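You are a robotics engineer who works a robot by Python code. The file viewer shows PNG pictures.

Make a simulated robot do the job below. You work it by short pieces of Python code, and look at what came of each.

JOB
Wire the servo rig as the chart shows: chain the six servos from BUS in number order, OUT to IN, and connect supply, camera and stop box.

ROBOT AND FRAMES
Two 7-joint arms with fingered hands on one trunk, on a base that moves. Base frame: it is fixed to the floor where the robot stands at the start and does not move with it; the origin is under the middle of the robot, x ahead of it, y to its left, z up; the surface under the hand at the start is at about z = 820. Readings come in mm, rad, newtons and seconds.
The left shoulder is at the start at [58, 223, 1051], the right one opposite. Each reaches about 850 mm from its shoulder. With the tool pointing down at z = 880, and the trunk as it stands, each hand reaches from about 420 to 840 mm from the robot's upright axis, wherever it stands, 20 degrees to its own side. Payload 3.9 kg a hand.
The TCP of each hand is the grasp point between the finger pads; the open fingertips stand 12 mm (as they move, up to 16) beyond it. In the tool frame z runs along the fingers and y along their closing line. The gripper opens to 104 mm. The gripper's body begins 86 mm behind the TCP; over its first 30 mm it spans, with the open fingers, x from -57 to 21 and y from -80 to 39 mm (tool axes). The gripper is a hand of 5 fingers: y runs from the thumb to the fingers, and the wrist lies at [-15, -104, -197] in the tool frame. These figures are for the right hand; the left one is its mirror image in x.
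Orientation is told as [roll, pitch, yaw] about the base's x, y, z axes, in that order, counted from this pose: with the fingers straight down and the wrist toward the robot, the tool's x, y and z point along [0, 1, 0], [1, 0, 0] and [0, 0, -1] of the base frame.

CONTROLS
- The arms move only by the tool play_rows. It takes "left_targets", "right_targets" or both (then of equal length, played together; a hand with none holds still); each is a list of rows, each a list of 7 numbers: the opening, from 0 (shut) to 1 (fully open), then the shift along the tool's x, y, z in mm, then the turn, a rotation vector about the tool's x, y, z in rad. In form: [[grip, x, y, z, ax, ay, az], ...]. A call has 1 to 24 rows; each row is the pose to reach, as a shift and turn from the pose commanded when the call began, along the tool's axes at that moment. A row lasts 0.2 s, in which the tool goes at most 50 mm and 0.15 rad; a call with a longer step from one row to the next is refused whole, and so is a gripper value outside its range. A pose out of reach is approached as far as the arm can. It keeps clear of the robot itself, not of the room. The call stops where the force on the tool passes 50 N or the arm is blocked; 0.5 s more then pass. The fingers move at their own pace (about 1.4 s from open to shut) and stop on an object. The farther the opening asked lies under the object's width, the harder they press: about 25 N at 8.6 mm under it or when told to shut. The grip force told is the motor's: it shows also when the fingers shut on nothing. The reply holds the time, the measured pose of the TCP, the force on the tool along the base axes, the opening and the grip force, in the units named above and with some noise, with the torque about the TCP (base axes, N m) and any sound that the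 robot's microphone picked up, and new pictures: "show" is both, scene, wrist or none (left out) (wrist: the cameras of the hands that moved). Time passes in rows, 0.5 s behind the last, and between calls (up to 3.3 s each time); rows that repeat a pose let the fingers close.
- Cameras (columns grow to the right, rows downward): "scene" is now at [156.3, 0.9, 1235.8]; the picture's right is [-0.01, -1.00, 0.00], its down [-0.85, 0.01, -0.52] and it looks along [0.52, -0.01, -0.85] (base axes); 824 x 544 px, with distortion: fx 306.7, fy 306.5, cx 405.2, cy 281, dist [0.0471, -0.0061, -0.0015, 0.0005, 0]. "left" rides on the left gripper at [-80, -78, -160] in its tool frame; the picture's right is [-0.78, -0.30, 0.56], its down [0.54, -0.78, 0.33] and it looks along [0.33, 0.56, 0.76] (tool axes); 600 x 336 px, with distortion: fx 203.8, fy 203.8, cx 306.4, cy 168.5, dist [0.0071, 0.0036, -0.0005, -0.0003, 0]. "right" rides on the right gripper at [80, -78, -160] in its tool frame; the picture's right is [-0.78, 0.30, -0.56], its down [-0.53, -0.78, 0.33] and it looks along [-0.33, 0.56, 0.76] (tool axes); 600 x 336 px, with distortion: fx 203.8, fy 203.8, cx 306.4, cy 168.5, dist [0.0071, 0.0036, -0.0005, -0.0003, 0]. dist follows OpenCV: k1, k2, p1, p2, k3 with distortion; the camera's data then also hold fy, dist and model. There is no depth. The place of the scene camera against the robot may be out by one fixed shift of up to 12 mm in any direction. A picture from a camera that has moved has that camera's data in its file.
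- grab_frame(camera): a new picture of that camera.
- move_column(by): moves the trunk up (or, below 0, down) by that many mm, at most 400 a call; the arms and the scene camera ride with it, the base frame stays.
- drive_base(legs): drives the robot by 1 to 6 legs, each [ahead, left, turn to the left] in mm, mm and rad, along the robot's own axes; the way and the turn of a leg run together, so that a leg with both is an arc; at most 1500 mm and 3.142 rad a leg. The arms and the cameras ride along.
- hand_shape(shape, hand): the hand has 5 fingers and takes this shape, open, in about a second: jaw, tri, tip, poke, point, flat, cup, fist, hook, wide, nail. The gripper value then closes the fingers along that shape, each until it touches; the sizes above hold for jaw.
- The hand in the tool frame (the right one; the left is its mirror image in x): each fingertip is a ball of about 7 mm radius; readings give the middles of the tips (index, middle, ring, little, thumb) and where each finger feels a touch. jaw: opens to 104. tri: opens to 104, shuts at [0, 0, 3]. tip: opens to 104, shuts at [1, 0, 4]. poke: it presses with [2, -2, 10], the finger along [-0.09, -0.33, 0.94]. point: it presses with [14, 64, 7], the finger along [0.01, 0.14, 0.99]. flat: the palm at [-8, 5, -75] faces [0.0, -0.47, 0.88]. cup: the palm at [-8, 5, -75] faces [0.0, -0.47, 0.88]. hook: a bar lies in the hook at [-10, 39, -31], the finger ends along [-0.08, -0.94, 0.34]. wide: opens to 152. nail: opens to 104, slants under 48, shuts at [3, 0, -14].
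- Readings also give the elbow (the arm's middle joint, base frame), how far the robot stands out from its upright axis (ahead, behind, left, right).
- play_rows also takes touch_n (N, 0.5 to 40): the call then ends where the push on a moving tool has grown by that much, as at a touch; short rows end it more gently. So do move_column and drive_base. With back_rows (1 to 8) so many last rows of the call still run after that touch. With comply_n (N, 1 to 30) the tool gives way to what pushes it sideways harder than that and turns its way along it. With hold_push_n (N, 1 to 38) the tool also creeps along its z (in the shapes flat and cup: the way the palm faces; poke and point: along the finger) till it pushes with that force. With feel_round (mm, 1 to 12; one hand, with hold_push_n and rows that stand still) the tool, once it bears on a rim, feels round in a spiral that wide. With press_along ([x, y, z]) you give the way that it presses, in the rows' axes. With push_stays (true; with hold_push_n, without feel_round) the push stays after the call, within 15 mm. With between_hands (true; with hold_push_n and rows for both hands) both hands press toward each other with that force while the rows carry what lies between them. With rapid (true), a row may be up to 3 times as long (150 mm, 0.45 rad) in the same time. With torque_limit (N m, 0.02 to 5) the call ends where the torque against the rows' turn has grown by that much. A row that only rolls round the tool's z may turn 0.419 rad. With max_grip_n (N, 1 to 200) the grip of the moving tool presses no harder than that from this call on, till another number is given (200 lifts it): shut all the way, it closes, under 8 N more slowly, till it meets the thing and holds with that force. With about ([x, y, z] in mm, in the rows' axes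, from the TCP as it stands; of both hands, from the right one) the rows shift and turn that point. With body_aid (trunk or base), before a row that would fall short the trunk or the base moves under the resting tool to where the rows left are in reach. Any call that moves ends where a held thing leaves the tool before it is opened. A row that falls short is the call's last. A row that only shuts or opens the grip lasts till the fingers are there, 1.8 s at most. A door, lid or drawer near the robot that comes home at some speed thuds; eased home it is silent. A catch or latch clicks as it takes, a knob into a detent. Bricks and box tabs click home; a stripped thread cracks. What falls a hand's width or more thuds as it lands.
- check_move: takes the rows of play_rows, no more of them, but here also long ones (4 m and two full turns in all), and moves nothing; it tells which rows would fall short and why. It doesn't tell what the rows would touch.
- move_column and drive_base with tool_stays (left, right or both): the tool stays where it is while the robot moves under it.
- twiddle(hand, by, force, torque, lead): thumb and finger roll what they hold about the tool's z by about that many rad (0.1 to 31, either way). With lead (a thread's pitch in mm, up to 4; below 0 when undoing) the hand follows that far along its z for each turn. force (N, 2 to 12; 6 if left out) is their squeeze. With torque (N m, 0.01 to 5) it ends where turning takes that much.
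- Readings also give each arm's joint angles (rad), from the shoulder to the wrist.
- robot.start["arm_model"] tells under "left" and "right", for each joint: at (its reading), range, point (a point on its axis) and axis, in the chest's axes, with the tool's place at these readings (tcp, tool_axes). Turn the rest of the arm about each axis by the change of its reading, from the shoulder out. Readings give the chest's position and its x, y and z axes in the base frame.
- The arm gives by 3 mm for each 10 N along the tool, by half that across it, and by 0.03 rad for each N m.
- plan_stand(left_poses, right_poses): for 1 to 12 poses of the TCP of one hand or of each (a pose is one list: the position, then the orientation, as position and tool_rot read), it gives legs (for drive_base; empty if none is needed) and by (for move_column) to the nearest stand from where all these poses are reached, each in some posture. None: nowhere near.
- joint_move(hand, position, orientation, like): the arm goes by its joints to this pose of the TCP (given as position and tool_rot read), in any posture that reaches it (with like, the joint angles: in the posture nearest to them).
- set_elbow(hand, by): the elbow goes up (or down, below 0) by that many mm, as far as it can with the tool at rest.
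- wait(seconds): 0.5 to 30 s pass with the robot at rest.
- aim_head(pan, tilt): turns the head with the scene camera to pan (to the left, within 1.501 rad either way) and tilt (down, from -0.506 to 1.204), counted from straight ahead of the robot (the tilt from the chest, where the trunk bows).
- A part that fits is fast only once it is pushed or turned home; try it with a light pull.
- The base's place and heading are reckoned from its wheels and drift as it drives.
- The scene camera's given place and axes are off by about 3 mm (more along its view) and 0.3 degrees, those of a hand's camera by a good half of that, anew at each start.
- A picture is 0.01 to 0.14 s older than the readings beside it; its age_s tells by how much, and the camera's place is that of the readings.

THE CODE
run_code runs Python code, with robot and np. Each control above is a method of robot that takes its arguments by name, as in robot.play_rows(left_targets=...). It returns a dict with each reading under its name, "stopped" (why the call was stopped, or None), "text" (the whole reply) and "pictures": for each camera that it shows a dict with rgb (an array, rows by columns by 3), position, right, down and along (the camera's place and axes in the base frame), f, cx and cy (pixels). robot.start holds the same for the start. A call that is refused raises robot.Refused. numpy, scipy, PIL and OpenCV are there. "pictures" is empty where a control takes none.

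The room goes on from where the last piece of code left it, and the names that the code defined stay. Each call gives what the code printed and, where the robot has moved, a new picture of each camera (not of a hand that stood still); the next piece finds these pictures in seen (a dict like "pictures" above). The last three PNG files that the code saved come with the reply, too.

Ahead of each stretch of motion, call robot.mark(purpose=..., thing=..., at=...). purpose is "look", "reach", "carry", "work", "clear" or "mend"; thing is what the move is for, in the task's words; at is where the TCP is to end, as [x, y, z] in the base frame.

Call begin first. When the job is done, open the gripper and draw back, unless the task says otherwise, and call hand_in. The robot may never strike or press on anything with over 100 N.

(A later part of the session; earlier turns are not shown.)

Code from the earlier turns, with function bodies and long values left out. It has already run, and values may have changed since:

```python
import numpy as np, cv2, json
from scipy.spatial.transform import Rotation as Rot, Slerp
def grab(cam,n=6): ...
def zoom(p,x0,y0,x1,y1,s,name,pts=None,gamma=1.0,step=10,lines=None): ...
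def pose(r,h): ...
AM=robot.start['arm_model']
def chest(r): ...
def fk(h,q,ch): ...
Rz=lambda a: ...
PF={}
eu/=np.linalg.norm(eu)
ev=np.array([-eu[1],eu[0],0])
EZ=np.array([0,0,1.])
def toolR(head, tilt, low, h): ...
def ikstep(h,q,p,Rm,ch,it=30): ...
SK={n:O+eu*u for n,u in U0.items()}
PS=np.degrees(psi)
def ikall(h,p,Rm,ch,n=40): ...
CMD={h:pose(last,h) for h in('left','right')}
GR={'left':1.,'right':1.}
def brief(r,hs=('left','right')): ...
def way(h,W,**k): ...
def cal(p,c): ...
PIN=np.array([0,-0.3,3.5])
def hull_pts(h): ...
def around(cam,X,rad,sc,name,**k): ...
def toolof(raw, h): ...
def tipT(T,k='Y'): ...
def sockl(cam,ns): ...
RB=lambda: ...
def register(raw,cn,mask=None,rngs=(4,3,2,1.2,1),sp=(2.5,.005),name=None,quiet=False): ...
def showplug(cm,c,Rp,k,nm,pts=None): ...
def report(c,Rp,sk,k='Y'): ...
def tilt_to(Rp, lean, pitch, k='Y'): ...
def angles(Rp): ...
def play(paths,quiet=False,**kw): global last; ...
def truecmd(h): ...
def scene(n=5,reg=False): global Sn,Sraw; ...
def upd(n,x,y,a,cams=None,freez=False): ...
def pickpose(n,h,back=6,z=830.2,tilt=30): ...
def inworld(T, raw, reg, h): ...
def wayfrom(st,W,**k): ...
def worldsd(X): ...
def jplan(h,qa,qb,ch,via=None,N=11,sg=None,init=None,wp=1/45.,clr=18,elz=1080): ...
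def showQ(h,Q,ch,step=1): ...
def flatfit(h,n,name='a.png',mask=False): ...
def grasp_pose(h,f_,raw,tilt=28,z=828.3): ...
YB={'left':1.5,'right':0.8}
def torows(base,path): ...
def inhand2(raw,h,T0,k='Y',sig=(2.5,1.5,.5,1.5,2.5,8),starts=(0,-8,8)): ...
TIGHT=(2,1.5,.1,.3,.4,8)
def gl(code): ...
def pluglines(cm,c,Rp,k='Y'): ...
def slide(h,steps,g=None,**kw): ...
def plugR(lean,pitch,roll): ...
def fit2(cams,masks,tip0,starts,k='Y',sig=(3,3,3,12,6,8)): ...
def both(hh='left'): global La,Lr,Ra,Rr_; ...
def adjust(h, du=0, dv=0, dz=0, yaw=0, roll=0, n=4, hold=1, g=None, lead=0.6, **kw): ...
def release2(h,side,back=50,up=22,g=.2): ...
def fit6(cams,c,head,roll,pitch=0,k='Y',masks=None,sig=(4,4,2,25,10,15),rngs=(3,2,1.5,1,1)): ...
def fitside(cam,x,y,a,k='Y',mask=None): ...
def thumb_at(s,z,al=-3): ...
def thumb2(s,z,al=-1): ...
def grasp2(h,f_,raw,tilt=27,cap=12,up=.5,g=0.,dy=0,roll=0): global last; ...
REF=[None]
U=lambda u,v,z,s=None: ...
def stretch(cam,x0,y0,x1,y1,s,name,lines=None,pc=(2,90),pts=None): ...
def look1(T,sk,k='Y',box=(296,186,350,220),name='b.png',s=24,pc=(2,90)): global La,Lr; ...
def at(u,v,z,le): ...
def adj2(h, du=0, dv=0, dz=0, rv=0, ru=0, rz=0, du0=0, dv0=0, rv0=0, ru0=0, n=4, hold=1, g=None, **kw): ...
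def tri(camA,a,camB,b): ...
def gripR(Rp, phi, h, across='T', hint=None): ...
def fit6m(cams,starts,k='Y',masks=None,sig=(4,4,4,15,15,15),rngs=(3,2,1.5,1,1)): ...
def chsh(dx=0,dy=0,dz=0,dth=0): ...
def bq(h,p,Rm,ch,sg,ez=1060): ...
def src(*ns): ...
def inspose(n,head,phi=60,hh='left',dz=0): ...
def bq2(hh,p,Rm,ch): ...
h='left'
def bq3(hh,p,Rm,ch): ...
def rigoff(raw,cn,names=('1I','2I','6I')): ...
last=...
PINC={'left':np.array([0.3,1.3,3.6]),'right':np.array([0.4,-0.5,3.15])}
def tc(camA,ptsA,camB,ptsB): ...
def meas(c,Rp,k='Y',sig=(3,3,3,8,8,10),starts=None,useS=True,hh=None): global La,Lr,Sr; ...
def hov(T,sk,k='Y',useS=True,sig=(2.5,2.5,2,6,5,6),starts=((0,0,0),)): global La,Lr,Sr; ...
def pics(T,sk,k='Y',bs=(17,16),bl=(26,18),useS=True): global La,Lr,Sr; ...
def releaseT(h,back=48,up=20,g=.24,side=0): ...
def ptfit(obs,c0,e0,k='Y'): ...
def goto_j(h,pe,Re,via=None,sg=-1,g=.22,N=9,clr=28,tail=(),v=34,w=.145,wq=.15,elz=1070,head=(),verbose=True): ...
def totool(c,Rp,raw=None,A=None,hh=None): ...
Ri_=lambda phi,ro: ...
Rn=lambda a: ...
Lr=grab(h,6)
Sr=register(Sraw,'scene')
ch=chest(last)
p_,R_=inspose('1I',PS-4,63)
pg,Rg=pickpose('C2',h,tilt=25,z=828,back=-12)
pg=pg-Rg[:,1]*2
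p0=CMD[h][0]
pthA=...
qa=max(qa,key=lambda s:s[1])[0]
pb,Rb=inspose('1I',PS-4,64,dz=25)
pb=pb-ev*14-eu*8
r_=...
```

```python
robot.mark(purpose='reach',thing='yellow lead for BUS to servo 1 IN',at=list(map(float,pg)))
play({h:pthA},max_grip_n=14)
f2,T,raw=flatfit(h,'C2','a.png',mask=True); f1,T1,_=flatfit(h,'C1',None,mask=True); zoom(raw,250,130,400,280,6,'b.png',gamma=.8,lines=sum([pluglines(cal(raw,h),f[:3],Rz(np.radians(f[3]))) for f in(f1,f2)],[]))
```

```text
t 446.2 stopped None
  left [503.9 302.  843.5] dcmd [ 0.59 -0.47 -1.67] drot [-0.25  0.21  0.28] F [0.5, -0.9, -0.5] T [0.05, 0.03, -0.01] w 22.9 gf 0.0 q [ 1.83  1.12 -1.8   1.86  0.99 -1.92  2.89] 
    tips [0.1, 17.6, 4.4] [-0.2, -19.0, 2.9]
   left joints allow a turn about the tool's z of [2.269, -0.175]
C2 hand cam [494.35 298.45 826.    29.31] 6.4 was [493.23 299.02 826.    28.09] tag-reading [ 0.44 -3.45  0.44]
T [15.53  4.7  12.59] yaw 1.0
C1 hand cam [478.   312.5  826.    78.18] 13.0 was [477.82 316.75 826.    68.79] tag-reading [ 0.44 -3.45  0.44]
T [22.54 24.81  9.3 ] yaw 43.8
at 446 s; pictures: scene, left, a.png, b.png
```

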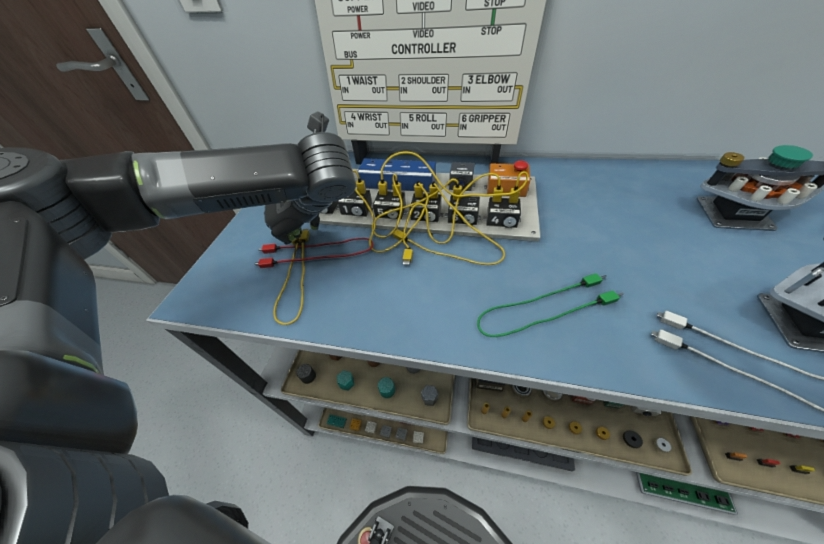

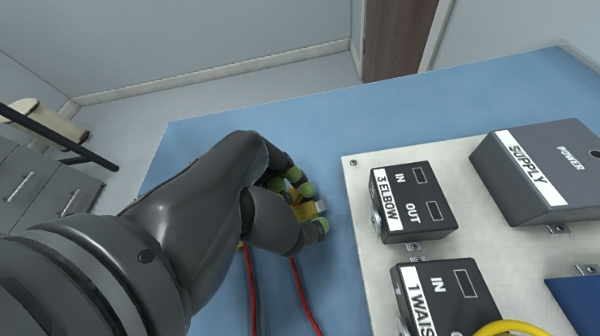

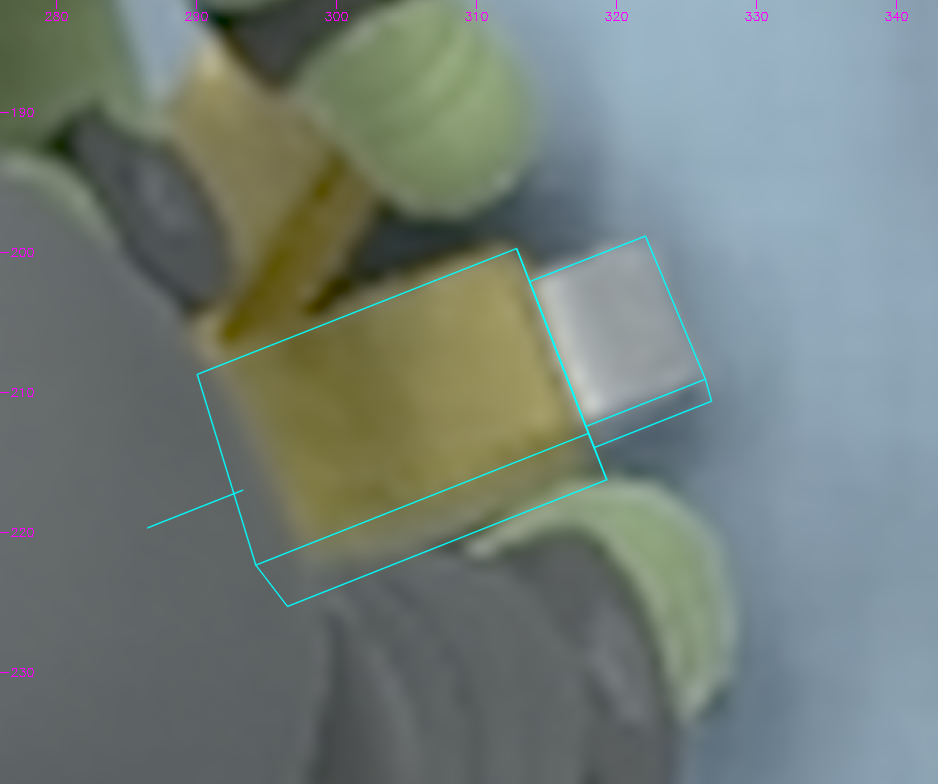

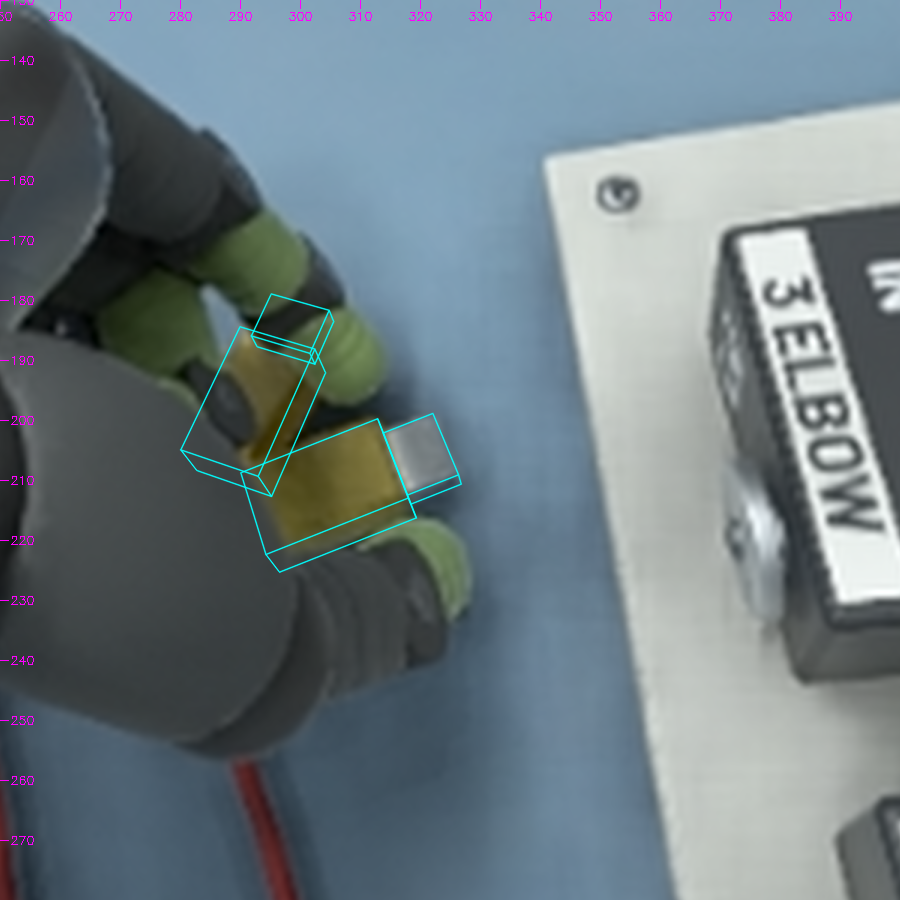

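```python
def shiftf(f,b): g=f.copy(); g[:3]-=Rz(np.radians(f[3]))[:,0]*b; return g
CMD[h]=(truecmd(h),CMD[h][1])
fq=shiftf(f2,2); fq[3]=28.5; pg,Rg=grasp_pose(h,fq,raw,25,829.8); ax=Rz(np.radians(f2[3]))[:,0]; y=Rg[:,1]; print(pg-CMD[h][0])
W=[(pg+ax*19-y*1.9+EZ*5,Rg),(pg+ax*18.5-y*1.9,Rg),(pg-y*1.2,Rg),(pg+y*.6,Rg)]
play({h:way(h,W,v=6,w=.08,rnd=3)},touch_n=3)
PF['C2']=f2; f2,T,raw=flatfit(h,'C2','a.png',mask=True); zoom(raw,250,130,400,280,6,'b.png',gamma=.8)
```

```text
[-16.13  -4.94 -10.82]
t 448.2 stopped None
  left [486.1 297.3 833.7] dcmd [0.67 0.43 0.04] drot [-0.39  0.11 -0.07] F [0.3, -0.1, 0.4] T [0.0, 0.05, 0.01] w 22.9 gf 0.1 q [ 1.85  1.15 -1.85  1.94  0.99 -1.91  2.95] 
    tips [0.1, 17.6, 4.4] [-0.2, -19.0, 2.9]
   left joints allow a turn about the tool's z of [2.269, 0.0]
C2 hand cam [492.56 300.63 826.    27.58] 10.6 was [494.35 298.45 826.    29.31] tag-reading [-0.04 -2.19  0.82]
T [-3.93  1.8  11.26] yaw -0.6
at 448 s; pictures: scene, left, a.png, b.png
```

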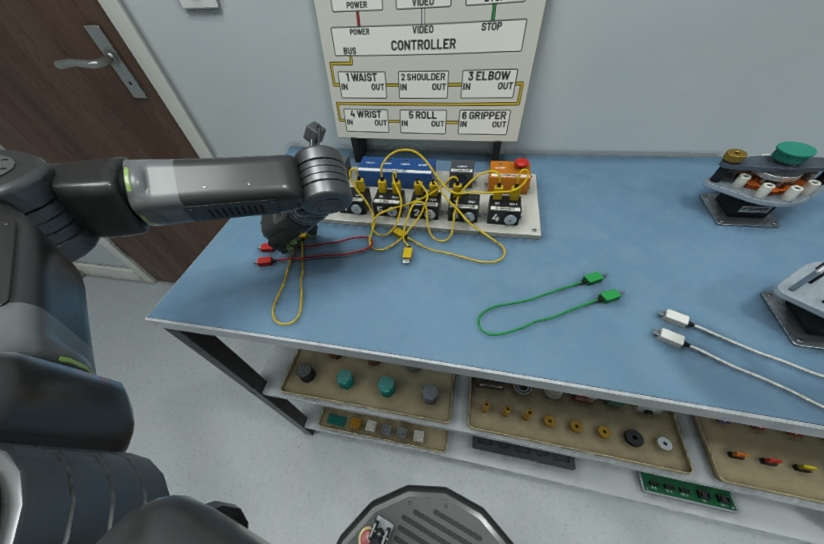

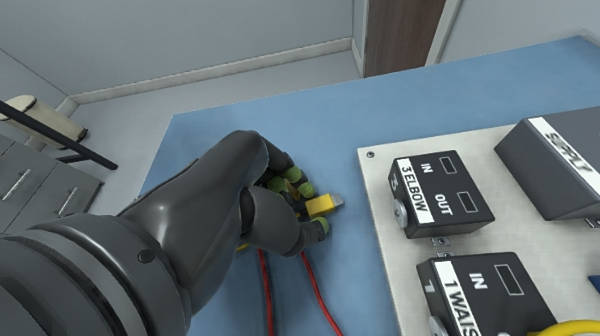

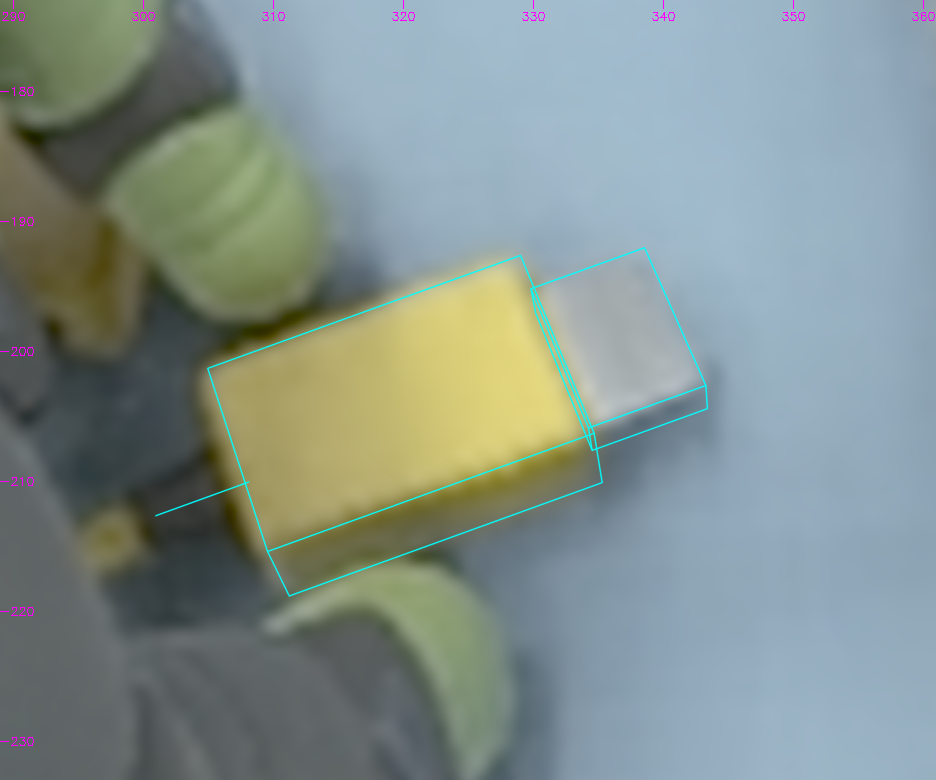

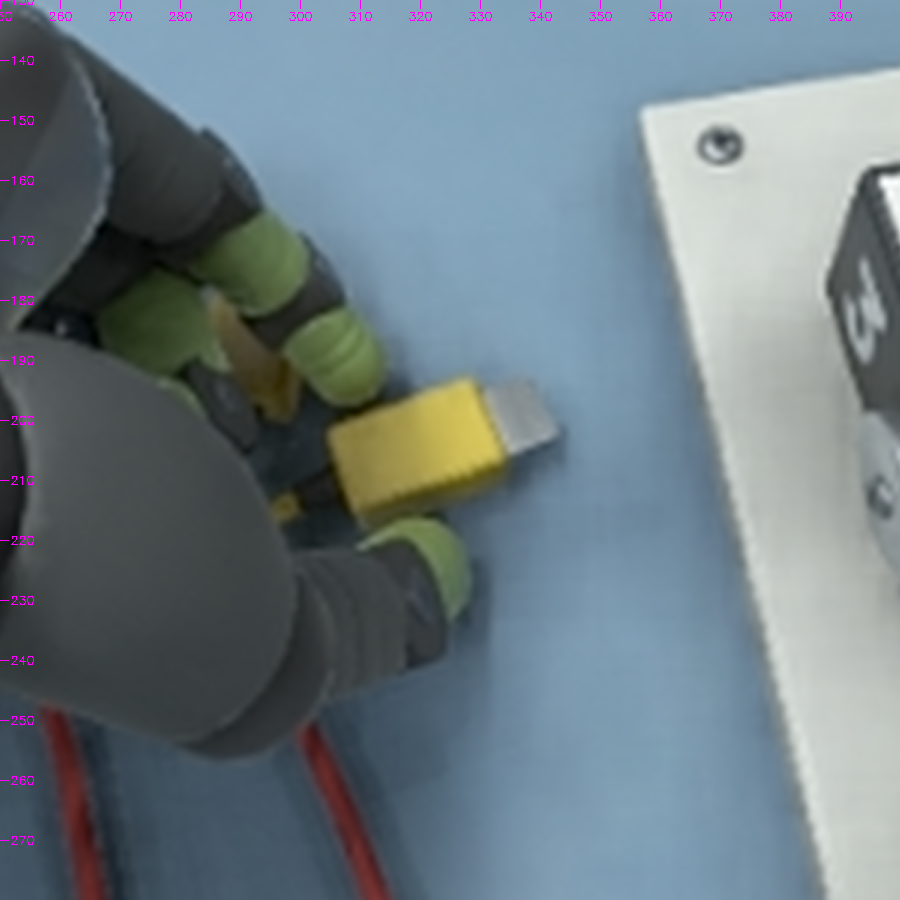

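```python
def touchshut(h,pg,Rg,zs=(1.6,.6,-.4,-1.4,-2.4,-3.4),up=.5,cap=13,g=0.):
    global last
    g0=GR[h]; rows=[(pg+EZ*z,Rg,g0) for z in zs]; pe=pg+EZ*(zs[-1]+up)
    r=robot.play_rows(**{h+'_targets':torows(CMD[h],rows+[(pe,Rg,g0),(pe,Rg,g),(pe,Rg,g)])},touch_n=1.8,back_rows=3,max_grip_n=cap); last=r; GR[h]=g
    CMD[h]=(pose(r,h)[0],Rg); CMD[h]=(truecmd(h),Rg); brief(r,(h,)); print('pinch z by reading',(pose(r,h)[0]+pose(r,h)[1]@PIN)[2])
CMD[h]=(truecmd(h),CMD[h][1]); p,Rm=CMD[h]
touchshut(h,p+ax*0.5+y*.4-EZ*2.3,Rm,zs=(1.2,.2,-.8,-1.8,-2.8,-3.8))
Rw_=lambda phi,hh='left':np.array([[-np.sin(np.radians(phi)),0,np.cos(np.radians(phi))],[0,1,0],[-np.cos(np.radians(phi)),0,-np.sin(np.radians(phi))]]).T if hh=='left' else np.array([[np.sin(np.radians(phi)),0,np.cos(np.radians(phi))],[0,-1,0],[np.cos(np.radians(phi)),0,-np.sin(np.radians(phi))]]).T
PF['C2']=f2; f2,T,raw=flatfit(h,'C2','a.png',mask=True); print(T[1])
```

```text
t 450.9 stopped None
  left [486.8 296.  832.7] dcmd [ 0.88 -1.16 -0.89] drot [-0.39  0.11 -0.07] F [0.2, 0.2, -0.3] T [0.03, -0.01, 0.01] w 14.2 gf 12.5 q [ 1.85  1.15 -1.85  1.93  0.99 -1.91  2.95] 
    tips [-1.6, 12.4, 2.9] [-0.6, -12.1, 2.5]
   left_touch [[-1.1, 9.3, 2.6], None, None, None, [0.0, -7.1, 2.0]]
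   left joints allow a turn about the tool's z of [2.269, -0.175]
   a touch in row 3; it went on from row 7 
pinch z by reading 829.5295174126593
C2 hand cam [492.87 299.59 826.    26.27] 12.6 was [492.56 300.63 826.    27.58] tag-reading [ 1.29 -2.    0.55]
T [-3.13  2.68  9.47] yaw -2.0
[[-0.9  -0.03 -0.42]
 [-0.04  1.   -0.  ]
 [ 0.42  0.01 -0.91]]
at 451 s; pictures: scene, left, a.png
```

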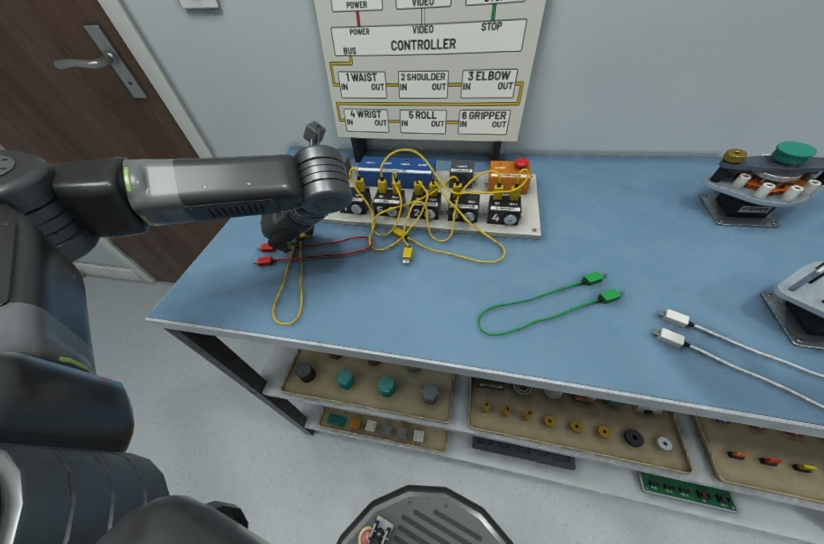

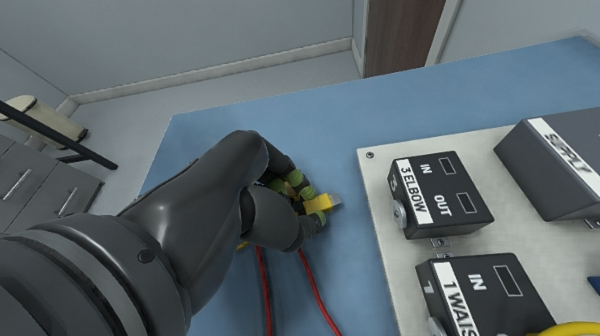

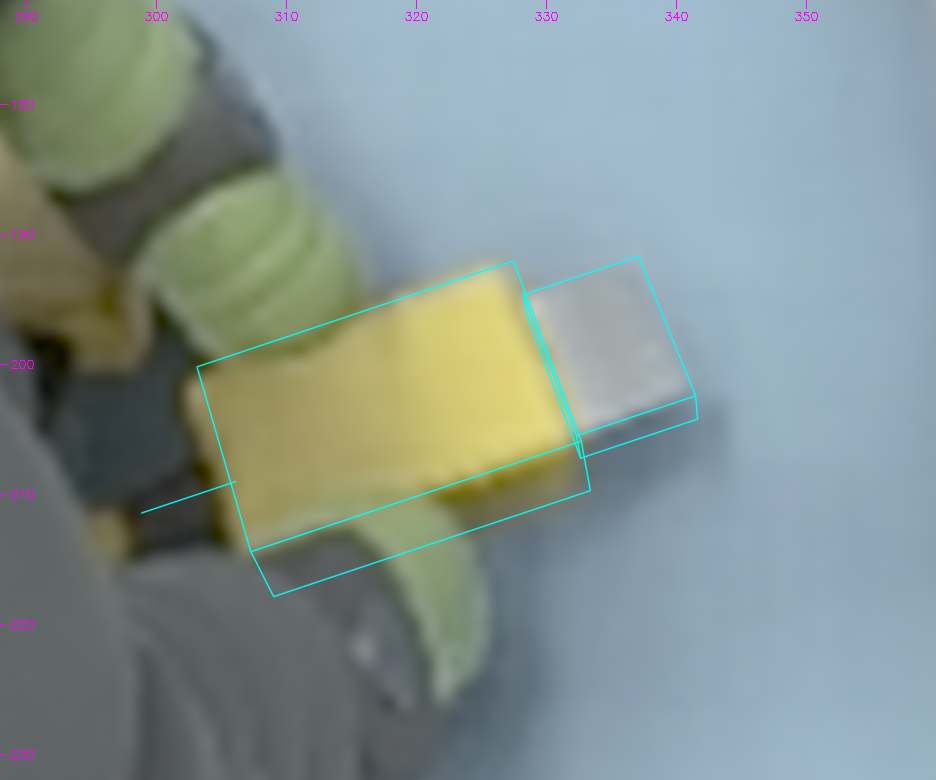

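```python
Lr=grab(h,8); La=cal(Lr,h)
for z0 in(7.5,9.5):
    T2=inhand2(Lr,h,(np.array([-3.5,1.3,z0]),Rw_(64)),sig=(2.5,.5,1.5,3,5,3),starts=(0,)); print(T2[0],T2[1][:,0],T2[1][:,1])
pt,Rt=toolof(Lr,h); showplug(La,pt+Rt@T2[0],Rt@T2[1],'Y','a.png'); print('centre z',(pt+Rt@T2[0])[2],'rel pinch (axis,W,T)',(PINC[h]-T2[0])@T2[1])
print(TIGHT)
```

```text
in hand: shift [-0.43  0.16 -0.03] turn(roll,pitch,yaw) [-1.52 -0.28  0.07] score 49.5 57
[-3.11  1.47  7.31] [-0.9   0.    0.43] [0.01 1.   0.02]
in hand: shift [-1.26  0.39  1.16] turn(roll,pitch,yaw) [-1.41 -0.98 -0.09] score 49.7 57
[-2.91  1.68  7.83] [-0.91 -0.    0.42] [0.01 1.   0.02]
centre z 827.3896265878507 rel pinch (axis,W,T) [-4.7  -0.45  2.47]
(2, 1.5, 0.1, 0.3, 0.4, 8)
at 451 s; pictures: a.png
```

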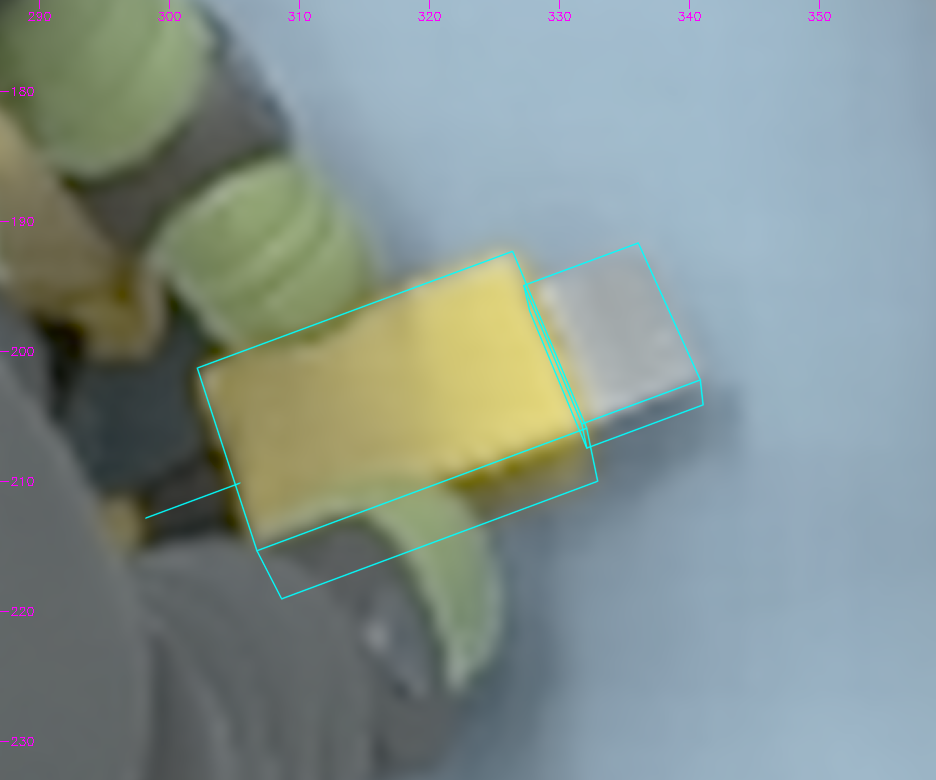

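```python
T=(np.array([-3.0,1.5,7.5]),Rw_(64.7)); YB['left']=1.5; REF[0]=None; sk=SK['1I']
def carry2(h,T,sk,k='Y',tip=(0,0,7),ang=(0,0,0),pre=(),via=None,sg=1,lift=22,N=11,clr=26,ez=1075,ref=None,v=28,head=(),sgc=True):
    ch=chest(last); q0=np.array(last[h+'_joint angles']); CMD[h]=(truecmd(h),CMD[h][1]); pc,Rc_=CMD[h]
    Tt=(T[0]-[0,YB[h],0],T[1]); ref=ref if ref is not None else toolR(PS,60,'index',h)
    Rp=tilt_to(ref@T[1],0,0); Rh=Rot.from_rotvec(np.radians(ev*ang[0]+eu*ang[1]+EZ*ang[2])).as_matrix()@Rp@T[1].T
    at=lambda x:sk+np.array(x,float)@RB()-Rh@tipT(Tt,k); PRE=[at(x) for x in pre]+[at(tip)]; pb=PRE[0]
    H_=list(head) or [(pc+EZ*lift,Rc_)]; qa=q0
    for x in H_: qa,_=ikstep(h,qa,x[0],x[1],ch)
    S_=[s for s in ikall(h,pb,Rh,ch,120) if s[0][5]*sg>0 and s[2][2]>960 and s[0][1]<2.1]
    qb=max(S_,key=lambda s:min(s[1],.4)-abs(s[2][2]-ez)/150-.15*np.linalg.norm((s[0]-qa)*[1,1,1,1,.5,.5,.5]))[0]
    via=via if via is not None else [H_[-1][0]*.8+pb*.2+EZ*45,pb-ev*55+EZ*12]
    Q,cost=jplan(h,qa,qb,ch,via=via,N=N,clr=clr,sg=sg if sgc and min(sg*qb[5],sg*qa[5])>.45 else None,elz=ez); print('cost',round(cost,1)); showQ(h,Q,ch,2)
    W=H_+[fk(h,q,ch)[:2] for q in Q[1:-1]]+[(p,Rh) for p in PRE[:1]]
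    pth=way(h,W,v=v,w=0.14,rnd=14)
    if len(PRE)>1: pth=pth[:-1]+wayfrom(pth[-2],[(p,Rh) for p in PRE],v=13,w=.1,rnd=6)
    Hh,rr=hull_pts(h); print('min clear',np.min([worldsd(p+Hh@Rm.T)-rr for p,Rm,_ in pth],0).round())
    print('tip',np.array([RB()@(p+Rm@tipT(Tt,k)-sk) for p,Rm,g in pth]).round().astype(int)[(len(pth)-1)%2::2].tolist())
    r_=robot.check_move(**{h+'_targets':torows(CMD[h],[pth[i] for i in np.unique(np.linspace(0,len(pth)-1,23).round().astype(int))]+[(PRE[-1]-EZ*(tip[2]+18),Rh,GR[h])])}); print(len(pth),'rows:',r_['text'].split('\n')[0]); return pth
pth=carry2(h,T,sk,tip=(0,1,7),ang=(-6,0,-4),pre=((-28,-14,24),(-22,-2,9)),sg=1)
```

```text
cost 4.8
[ 1.89  1.16 -1.83  1.94  1.01 -1.95  2.91] [486. 297. 856.] 106 1068 nose head   28 elev   -2 | z head   28 tilt   25 | y head  118 elev   0
[ 1.96  1.38 -1.81  2.08  0.86 -1.62  2.52] [505. 298. 880.] 106 1064 nose head    3 elev    1 | z head   -4 tilt   30 | y head   93 elev  -4
[ 1.99  1.56 -1.83  2.16  0.7  -1.27  2.13] [515. 293. 905.] 106 1052 nose head  -22 elev    6 | z head  -15 tilt   34 | y head   68 elev   4
[ 1.99  1.67 -1.87  2.18  0.5  -0.86  1.75] [527. 281. 920.] 106 1042 nose head  -48 elev    1 | z head  -15 tilt   36 | y head   42 elev  21
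[ 1.98  1.7  -1.93  2.1   0.25 -0.43  1.38] [544. 270. 928.] 106 1038 nose head  -70 elev  -16 | z head   -4 tilt   40 | y head    5 elev  40
[ 1.99  1.66 -1.98  1.93 -0.05 -0.    1.01] [564. 271. 930.] 106 1041 nose head  -81 elev  -47 | z head    6 tilt   51 | y head  -46 elev  36
[ 2.02  1.56 -2.01  1.71 -0.38  0.4   0.64] [584. 280. 919.] 106 1049 nose head  -53 elev  -83 | z head    7 tilt   65 | y head  -80 elev   5
min clear [ 31. 101.  84.  19.  15.  23.  54.  40.  69.  33.  85.  81.]
tip [[-79, -84, -25], [-71, -71, -4], [-60, -64, 14], [-49, -61, 30], [-38, -60, 42], [-26, -60, 48], [-16, -59, 51], [-10, -58, 51], [-6, -54, 49], [-6, -48, 46], [-9, -41, 42], [-13, -33, 38], [-19, -24, 32], [-26, -16, 25], [-25, -9, 18], [-13, -1, 8], [0, 1, 7]]
33 rows: every row is in reach
at 451 s; pictures: scene
```

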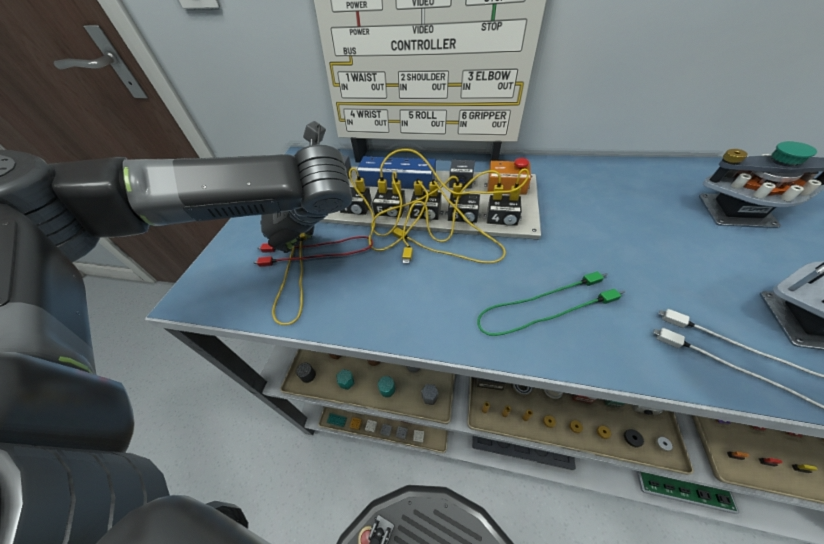

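```python
robot.mark(purpose='carry',thing='yellow lead to servo 1 IN',at=list(map(float,pth[-1][0])))
play({h:pth[:28]}); rest=pth[28:]
c,Rp=pics(T,sk,bl=(55,35),bs=(30,30))
zoom(La,270,140,400,250,9,'a.png',lines=sockl(La,['1I'])+pluglines(La,c,Rp),gamma=.7)
```

```text
t 457.7 stopped None
  left [583.5 280.7 918.8] dcmd [-0.45  1.26 -0.05] drot [-0.23 -0.23  0.55] F [-0.1, -0.5, -0.2] T [-0.03, -0.01, 0.02] w 11.9 gf 13.2 q [ 1.9   1.56 -1.88  1.72 -0.38  0.38  0.65] 
    tips [-0.7, 13.4, 4.2] [-1.3, -11.7, 3.7]
   left_touch [[-2.1, 9.3, 3.5], None, None, None, [-0.9, -6.7, 2.7]]
   left joints allow a turn about the tool's z of [3.316, -0.175]
tip rel socket (u,v,z) [-26.44 -11.93  24.46] axis [ 0.12 -0.   -0.99] width dir [ 0.99 -0.05  0.12]
angles [-7.08 -0.24 -3.14]
at 458 s; pictures: scene, left, b.png, a.png
```

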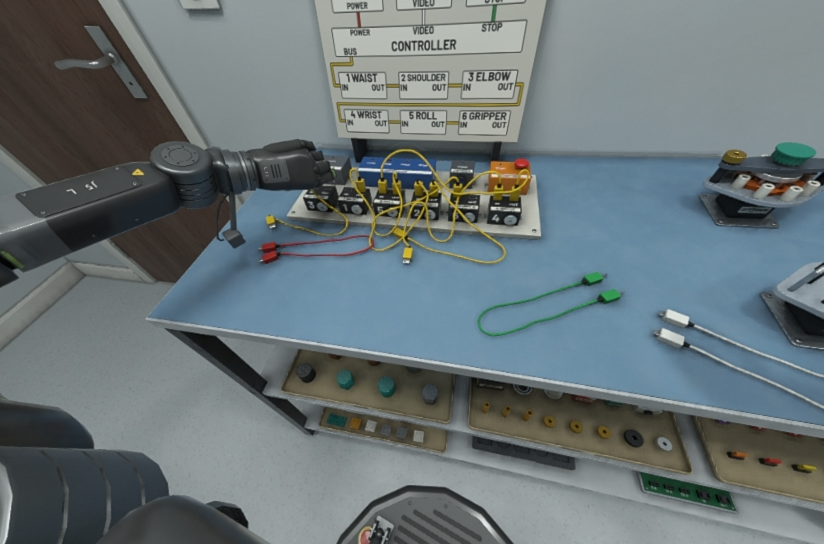

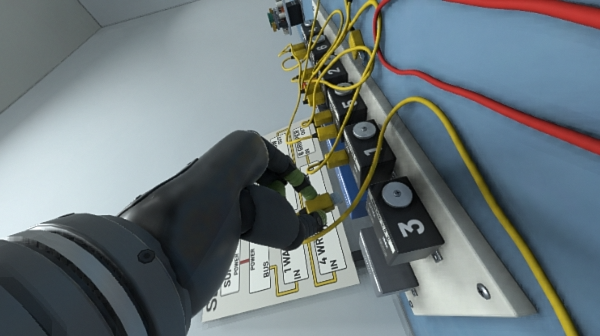

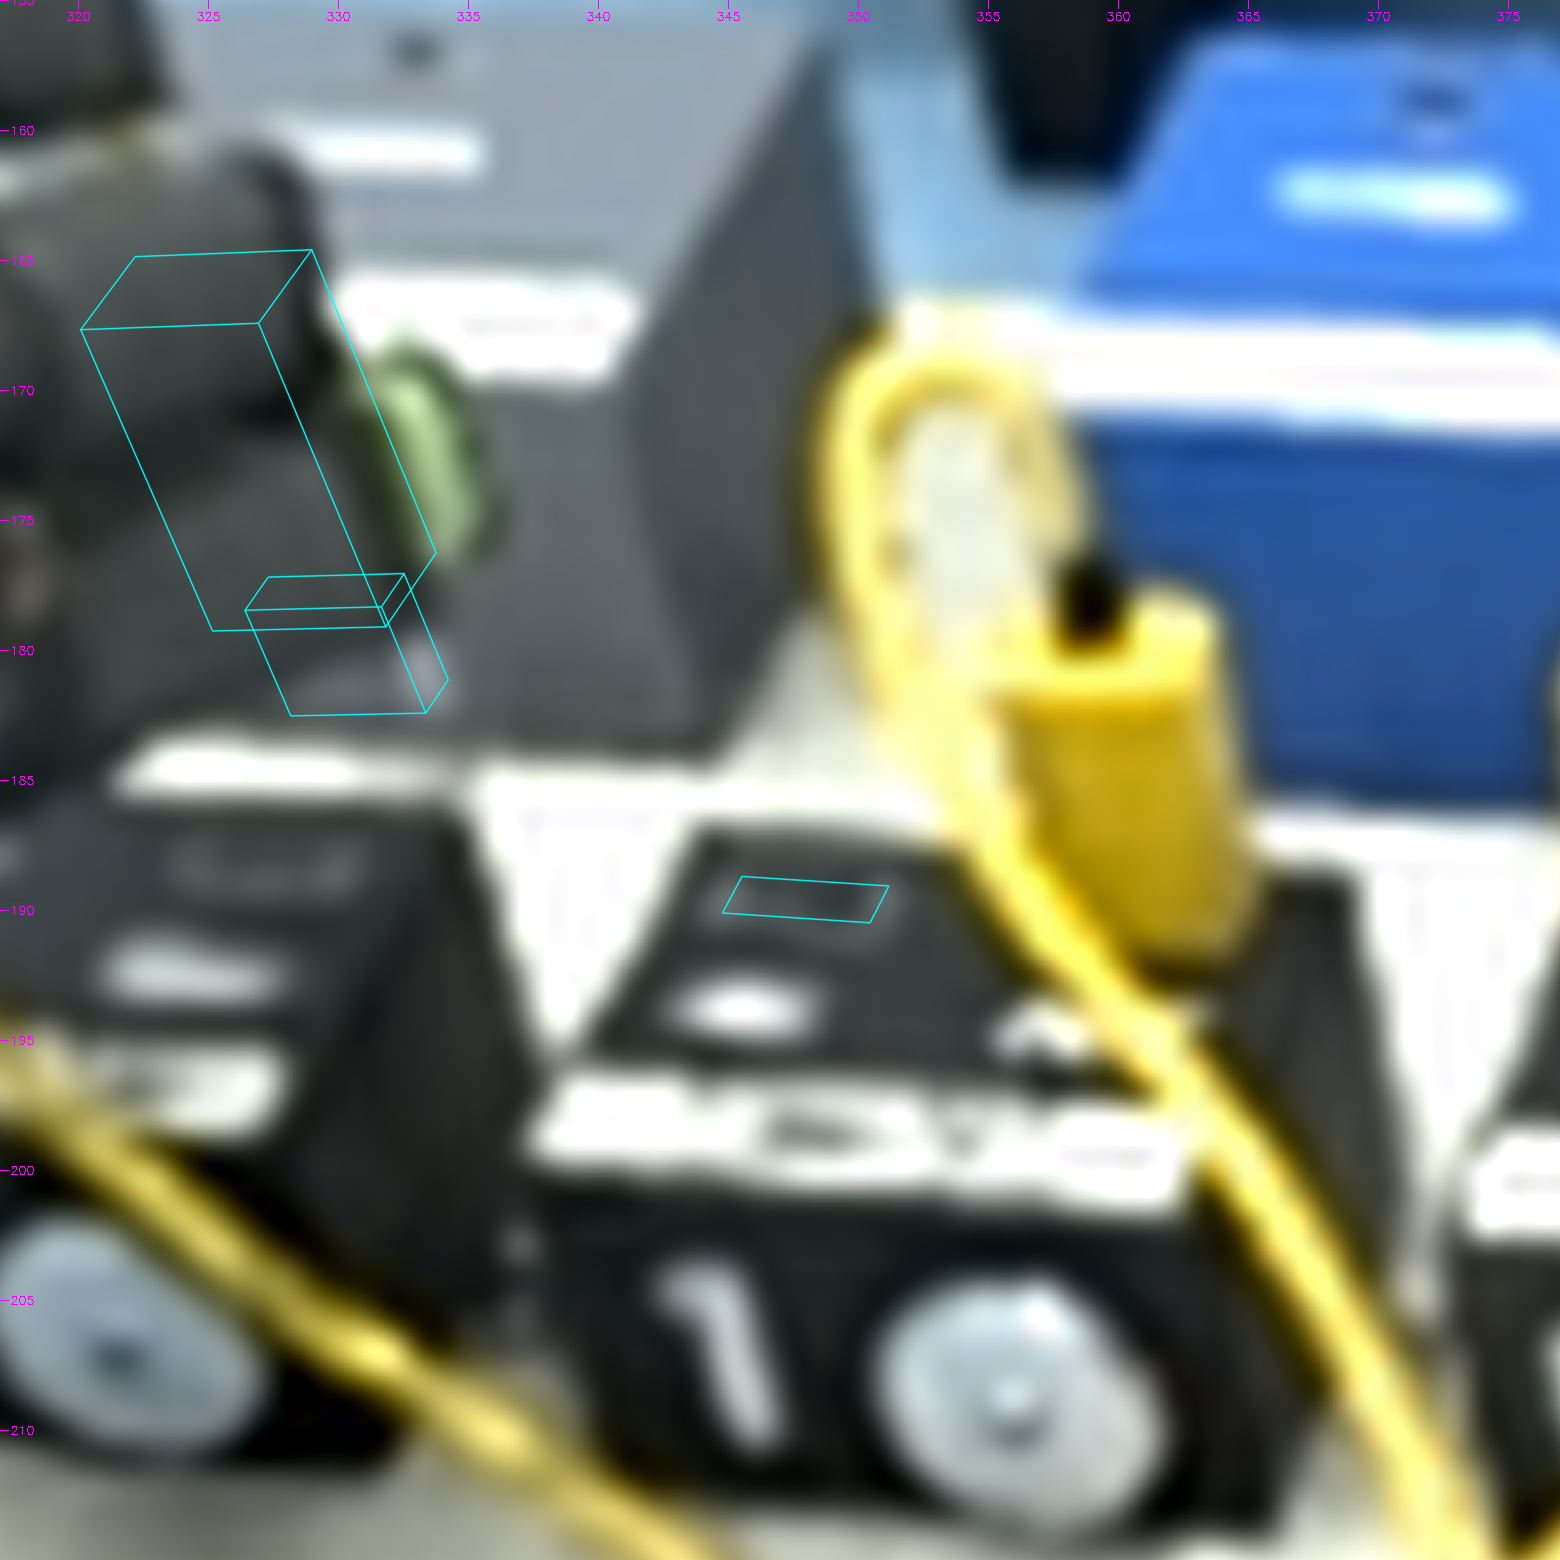

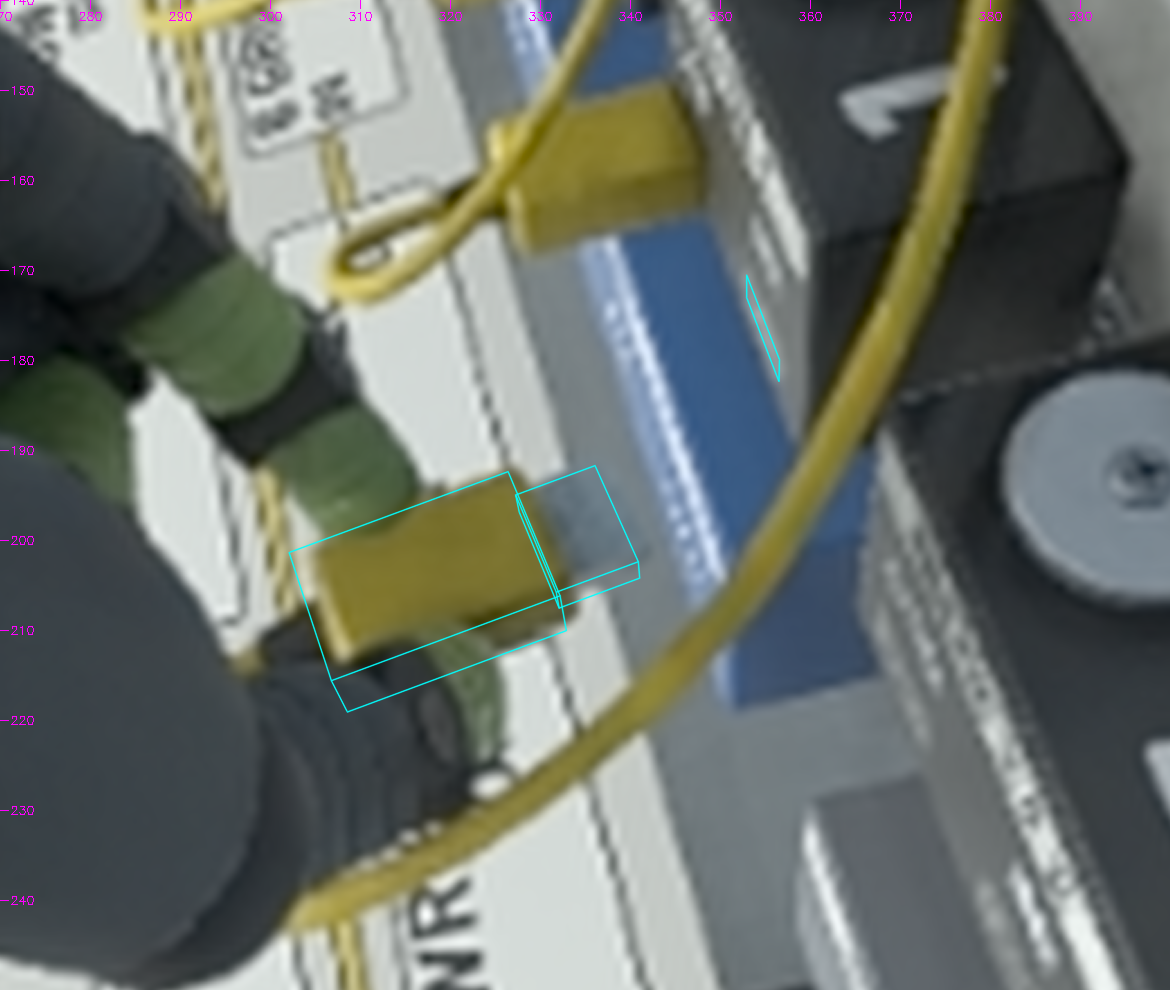

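```python
for ph in(64,56):
  for z0 in(8.5,10.5):
    T2=inhand2(Lr,h,(np.array([-3.5,1.8,z0]),Rw_(ph)),sig=(2.5,.5,1.5,4,8,4),starts=(0,)); print('   ',T2[0],T2[1][:,0],T2[1][:,1],np.degrees(np.arctan2(-T2[1][0,0],T2[1][2,0])))
c,Rp=inworld(T2,Lr,La,h); report(c,Rp,sk); print(angles(Rp)); showplug(La,c,Rp,'Y','a.png'); showplug(Sr,c,Rp,'Y','b.png')
Rr_=grab('right',8); Ra=register(Rr_,'right',rngs=(3,2,1.2,1),sp=(3,.005)); around(Ra,c,22,20,'c.png',lines=pluglines(Ra,c,Rp)); print(Ra['position'])
```

```text
in hand: shift [ 0.85 -0.11  0.75] turn(roll,pitch,yaw) [-7.5  -3.61 -0.96] score 42.7 52
    [-4.72  1.62  7.91] [-0.92 -0.01  0.38] [0.04 0.99 0.13] 67.66394426579274
in hand: shift [-0.13 -0.5   3.22] turn(roll,pitch,yaw) [ 3.71 -3.31 -0.22] score 38.7 50
    [-4.92  1.27  7.29] [-0.92 -0.01  0.39] [-0.03  1.   -0.06] 67.30339254966772
in hand: shift [-0.01 -0.57  1.79] turn(roll,pitch,yaw) [-7.06 -5.88  0.45] score 48.4 60
    [-4.75  1.3   6.57] [-0.88  0.01  0.47] [0.07 0.99 0.1 ] 61.8382956662865
in hand: shift [-0.6  -0.73  2.81] turn(roll,pitch,yaw) [  2.92 -11.32  -0.02] score 38.0 52
    [-5.04  1.05  6.97] [-0.92 -0.01  0.39] [-0.02  1.   -0.04] 67.31775531361271
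tip rel socket (u,v,z) [-26.94 -14.25  22.8 ] axis [ 0.12 -0.05 -0.99] width dir [ 0.99 -0.1   0.12]
[-6.62 -2.85 -6.07]
register right N 44 med 0.126 shift(u,v,z) [ 0.49  0.11 -0.33] turn mrad [ 2.36 -3.79 -0.69]
[ 403.46 -531.3  1048.42]
at 458 s; pictures: a.png, b.png, c.png
```

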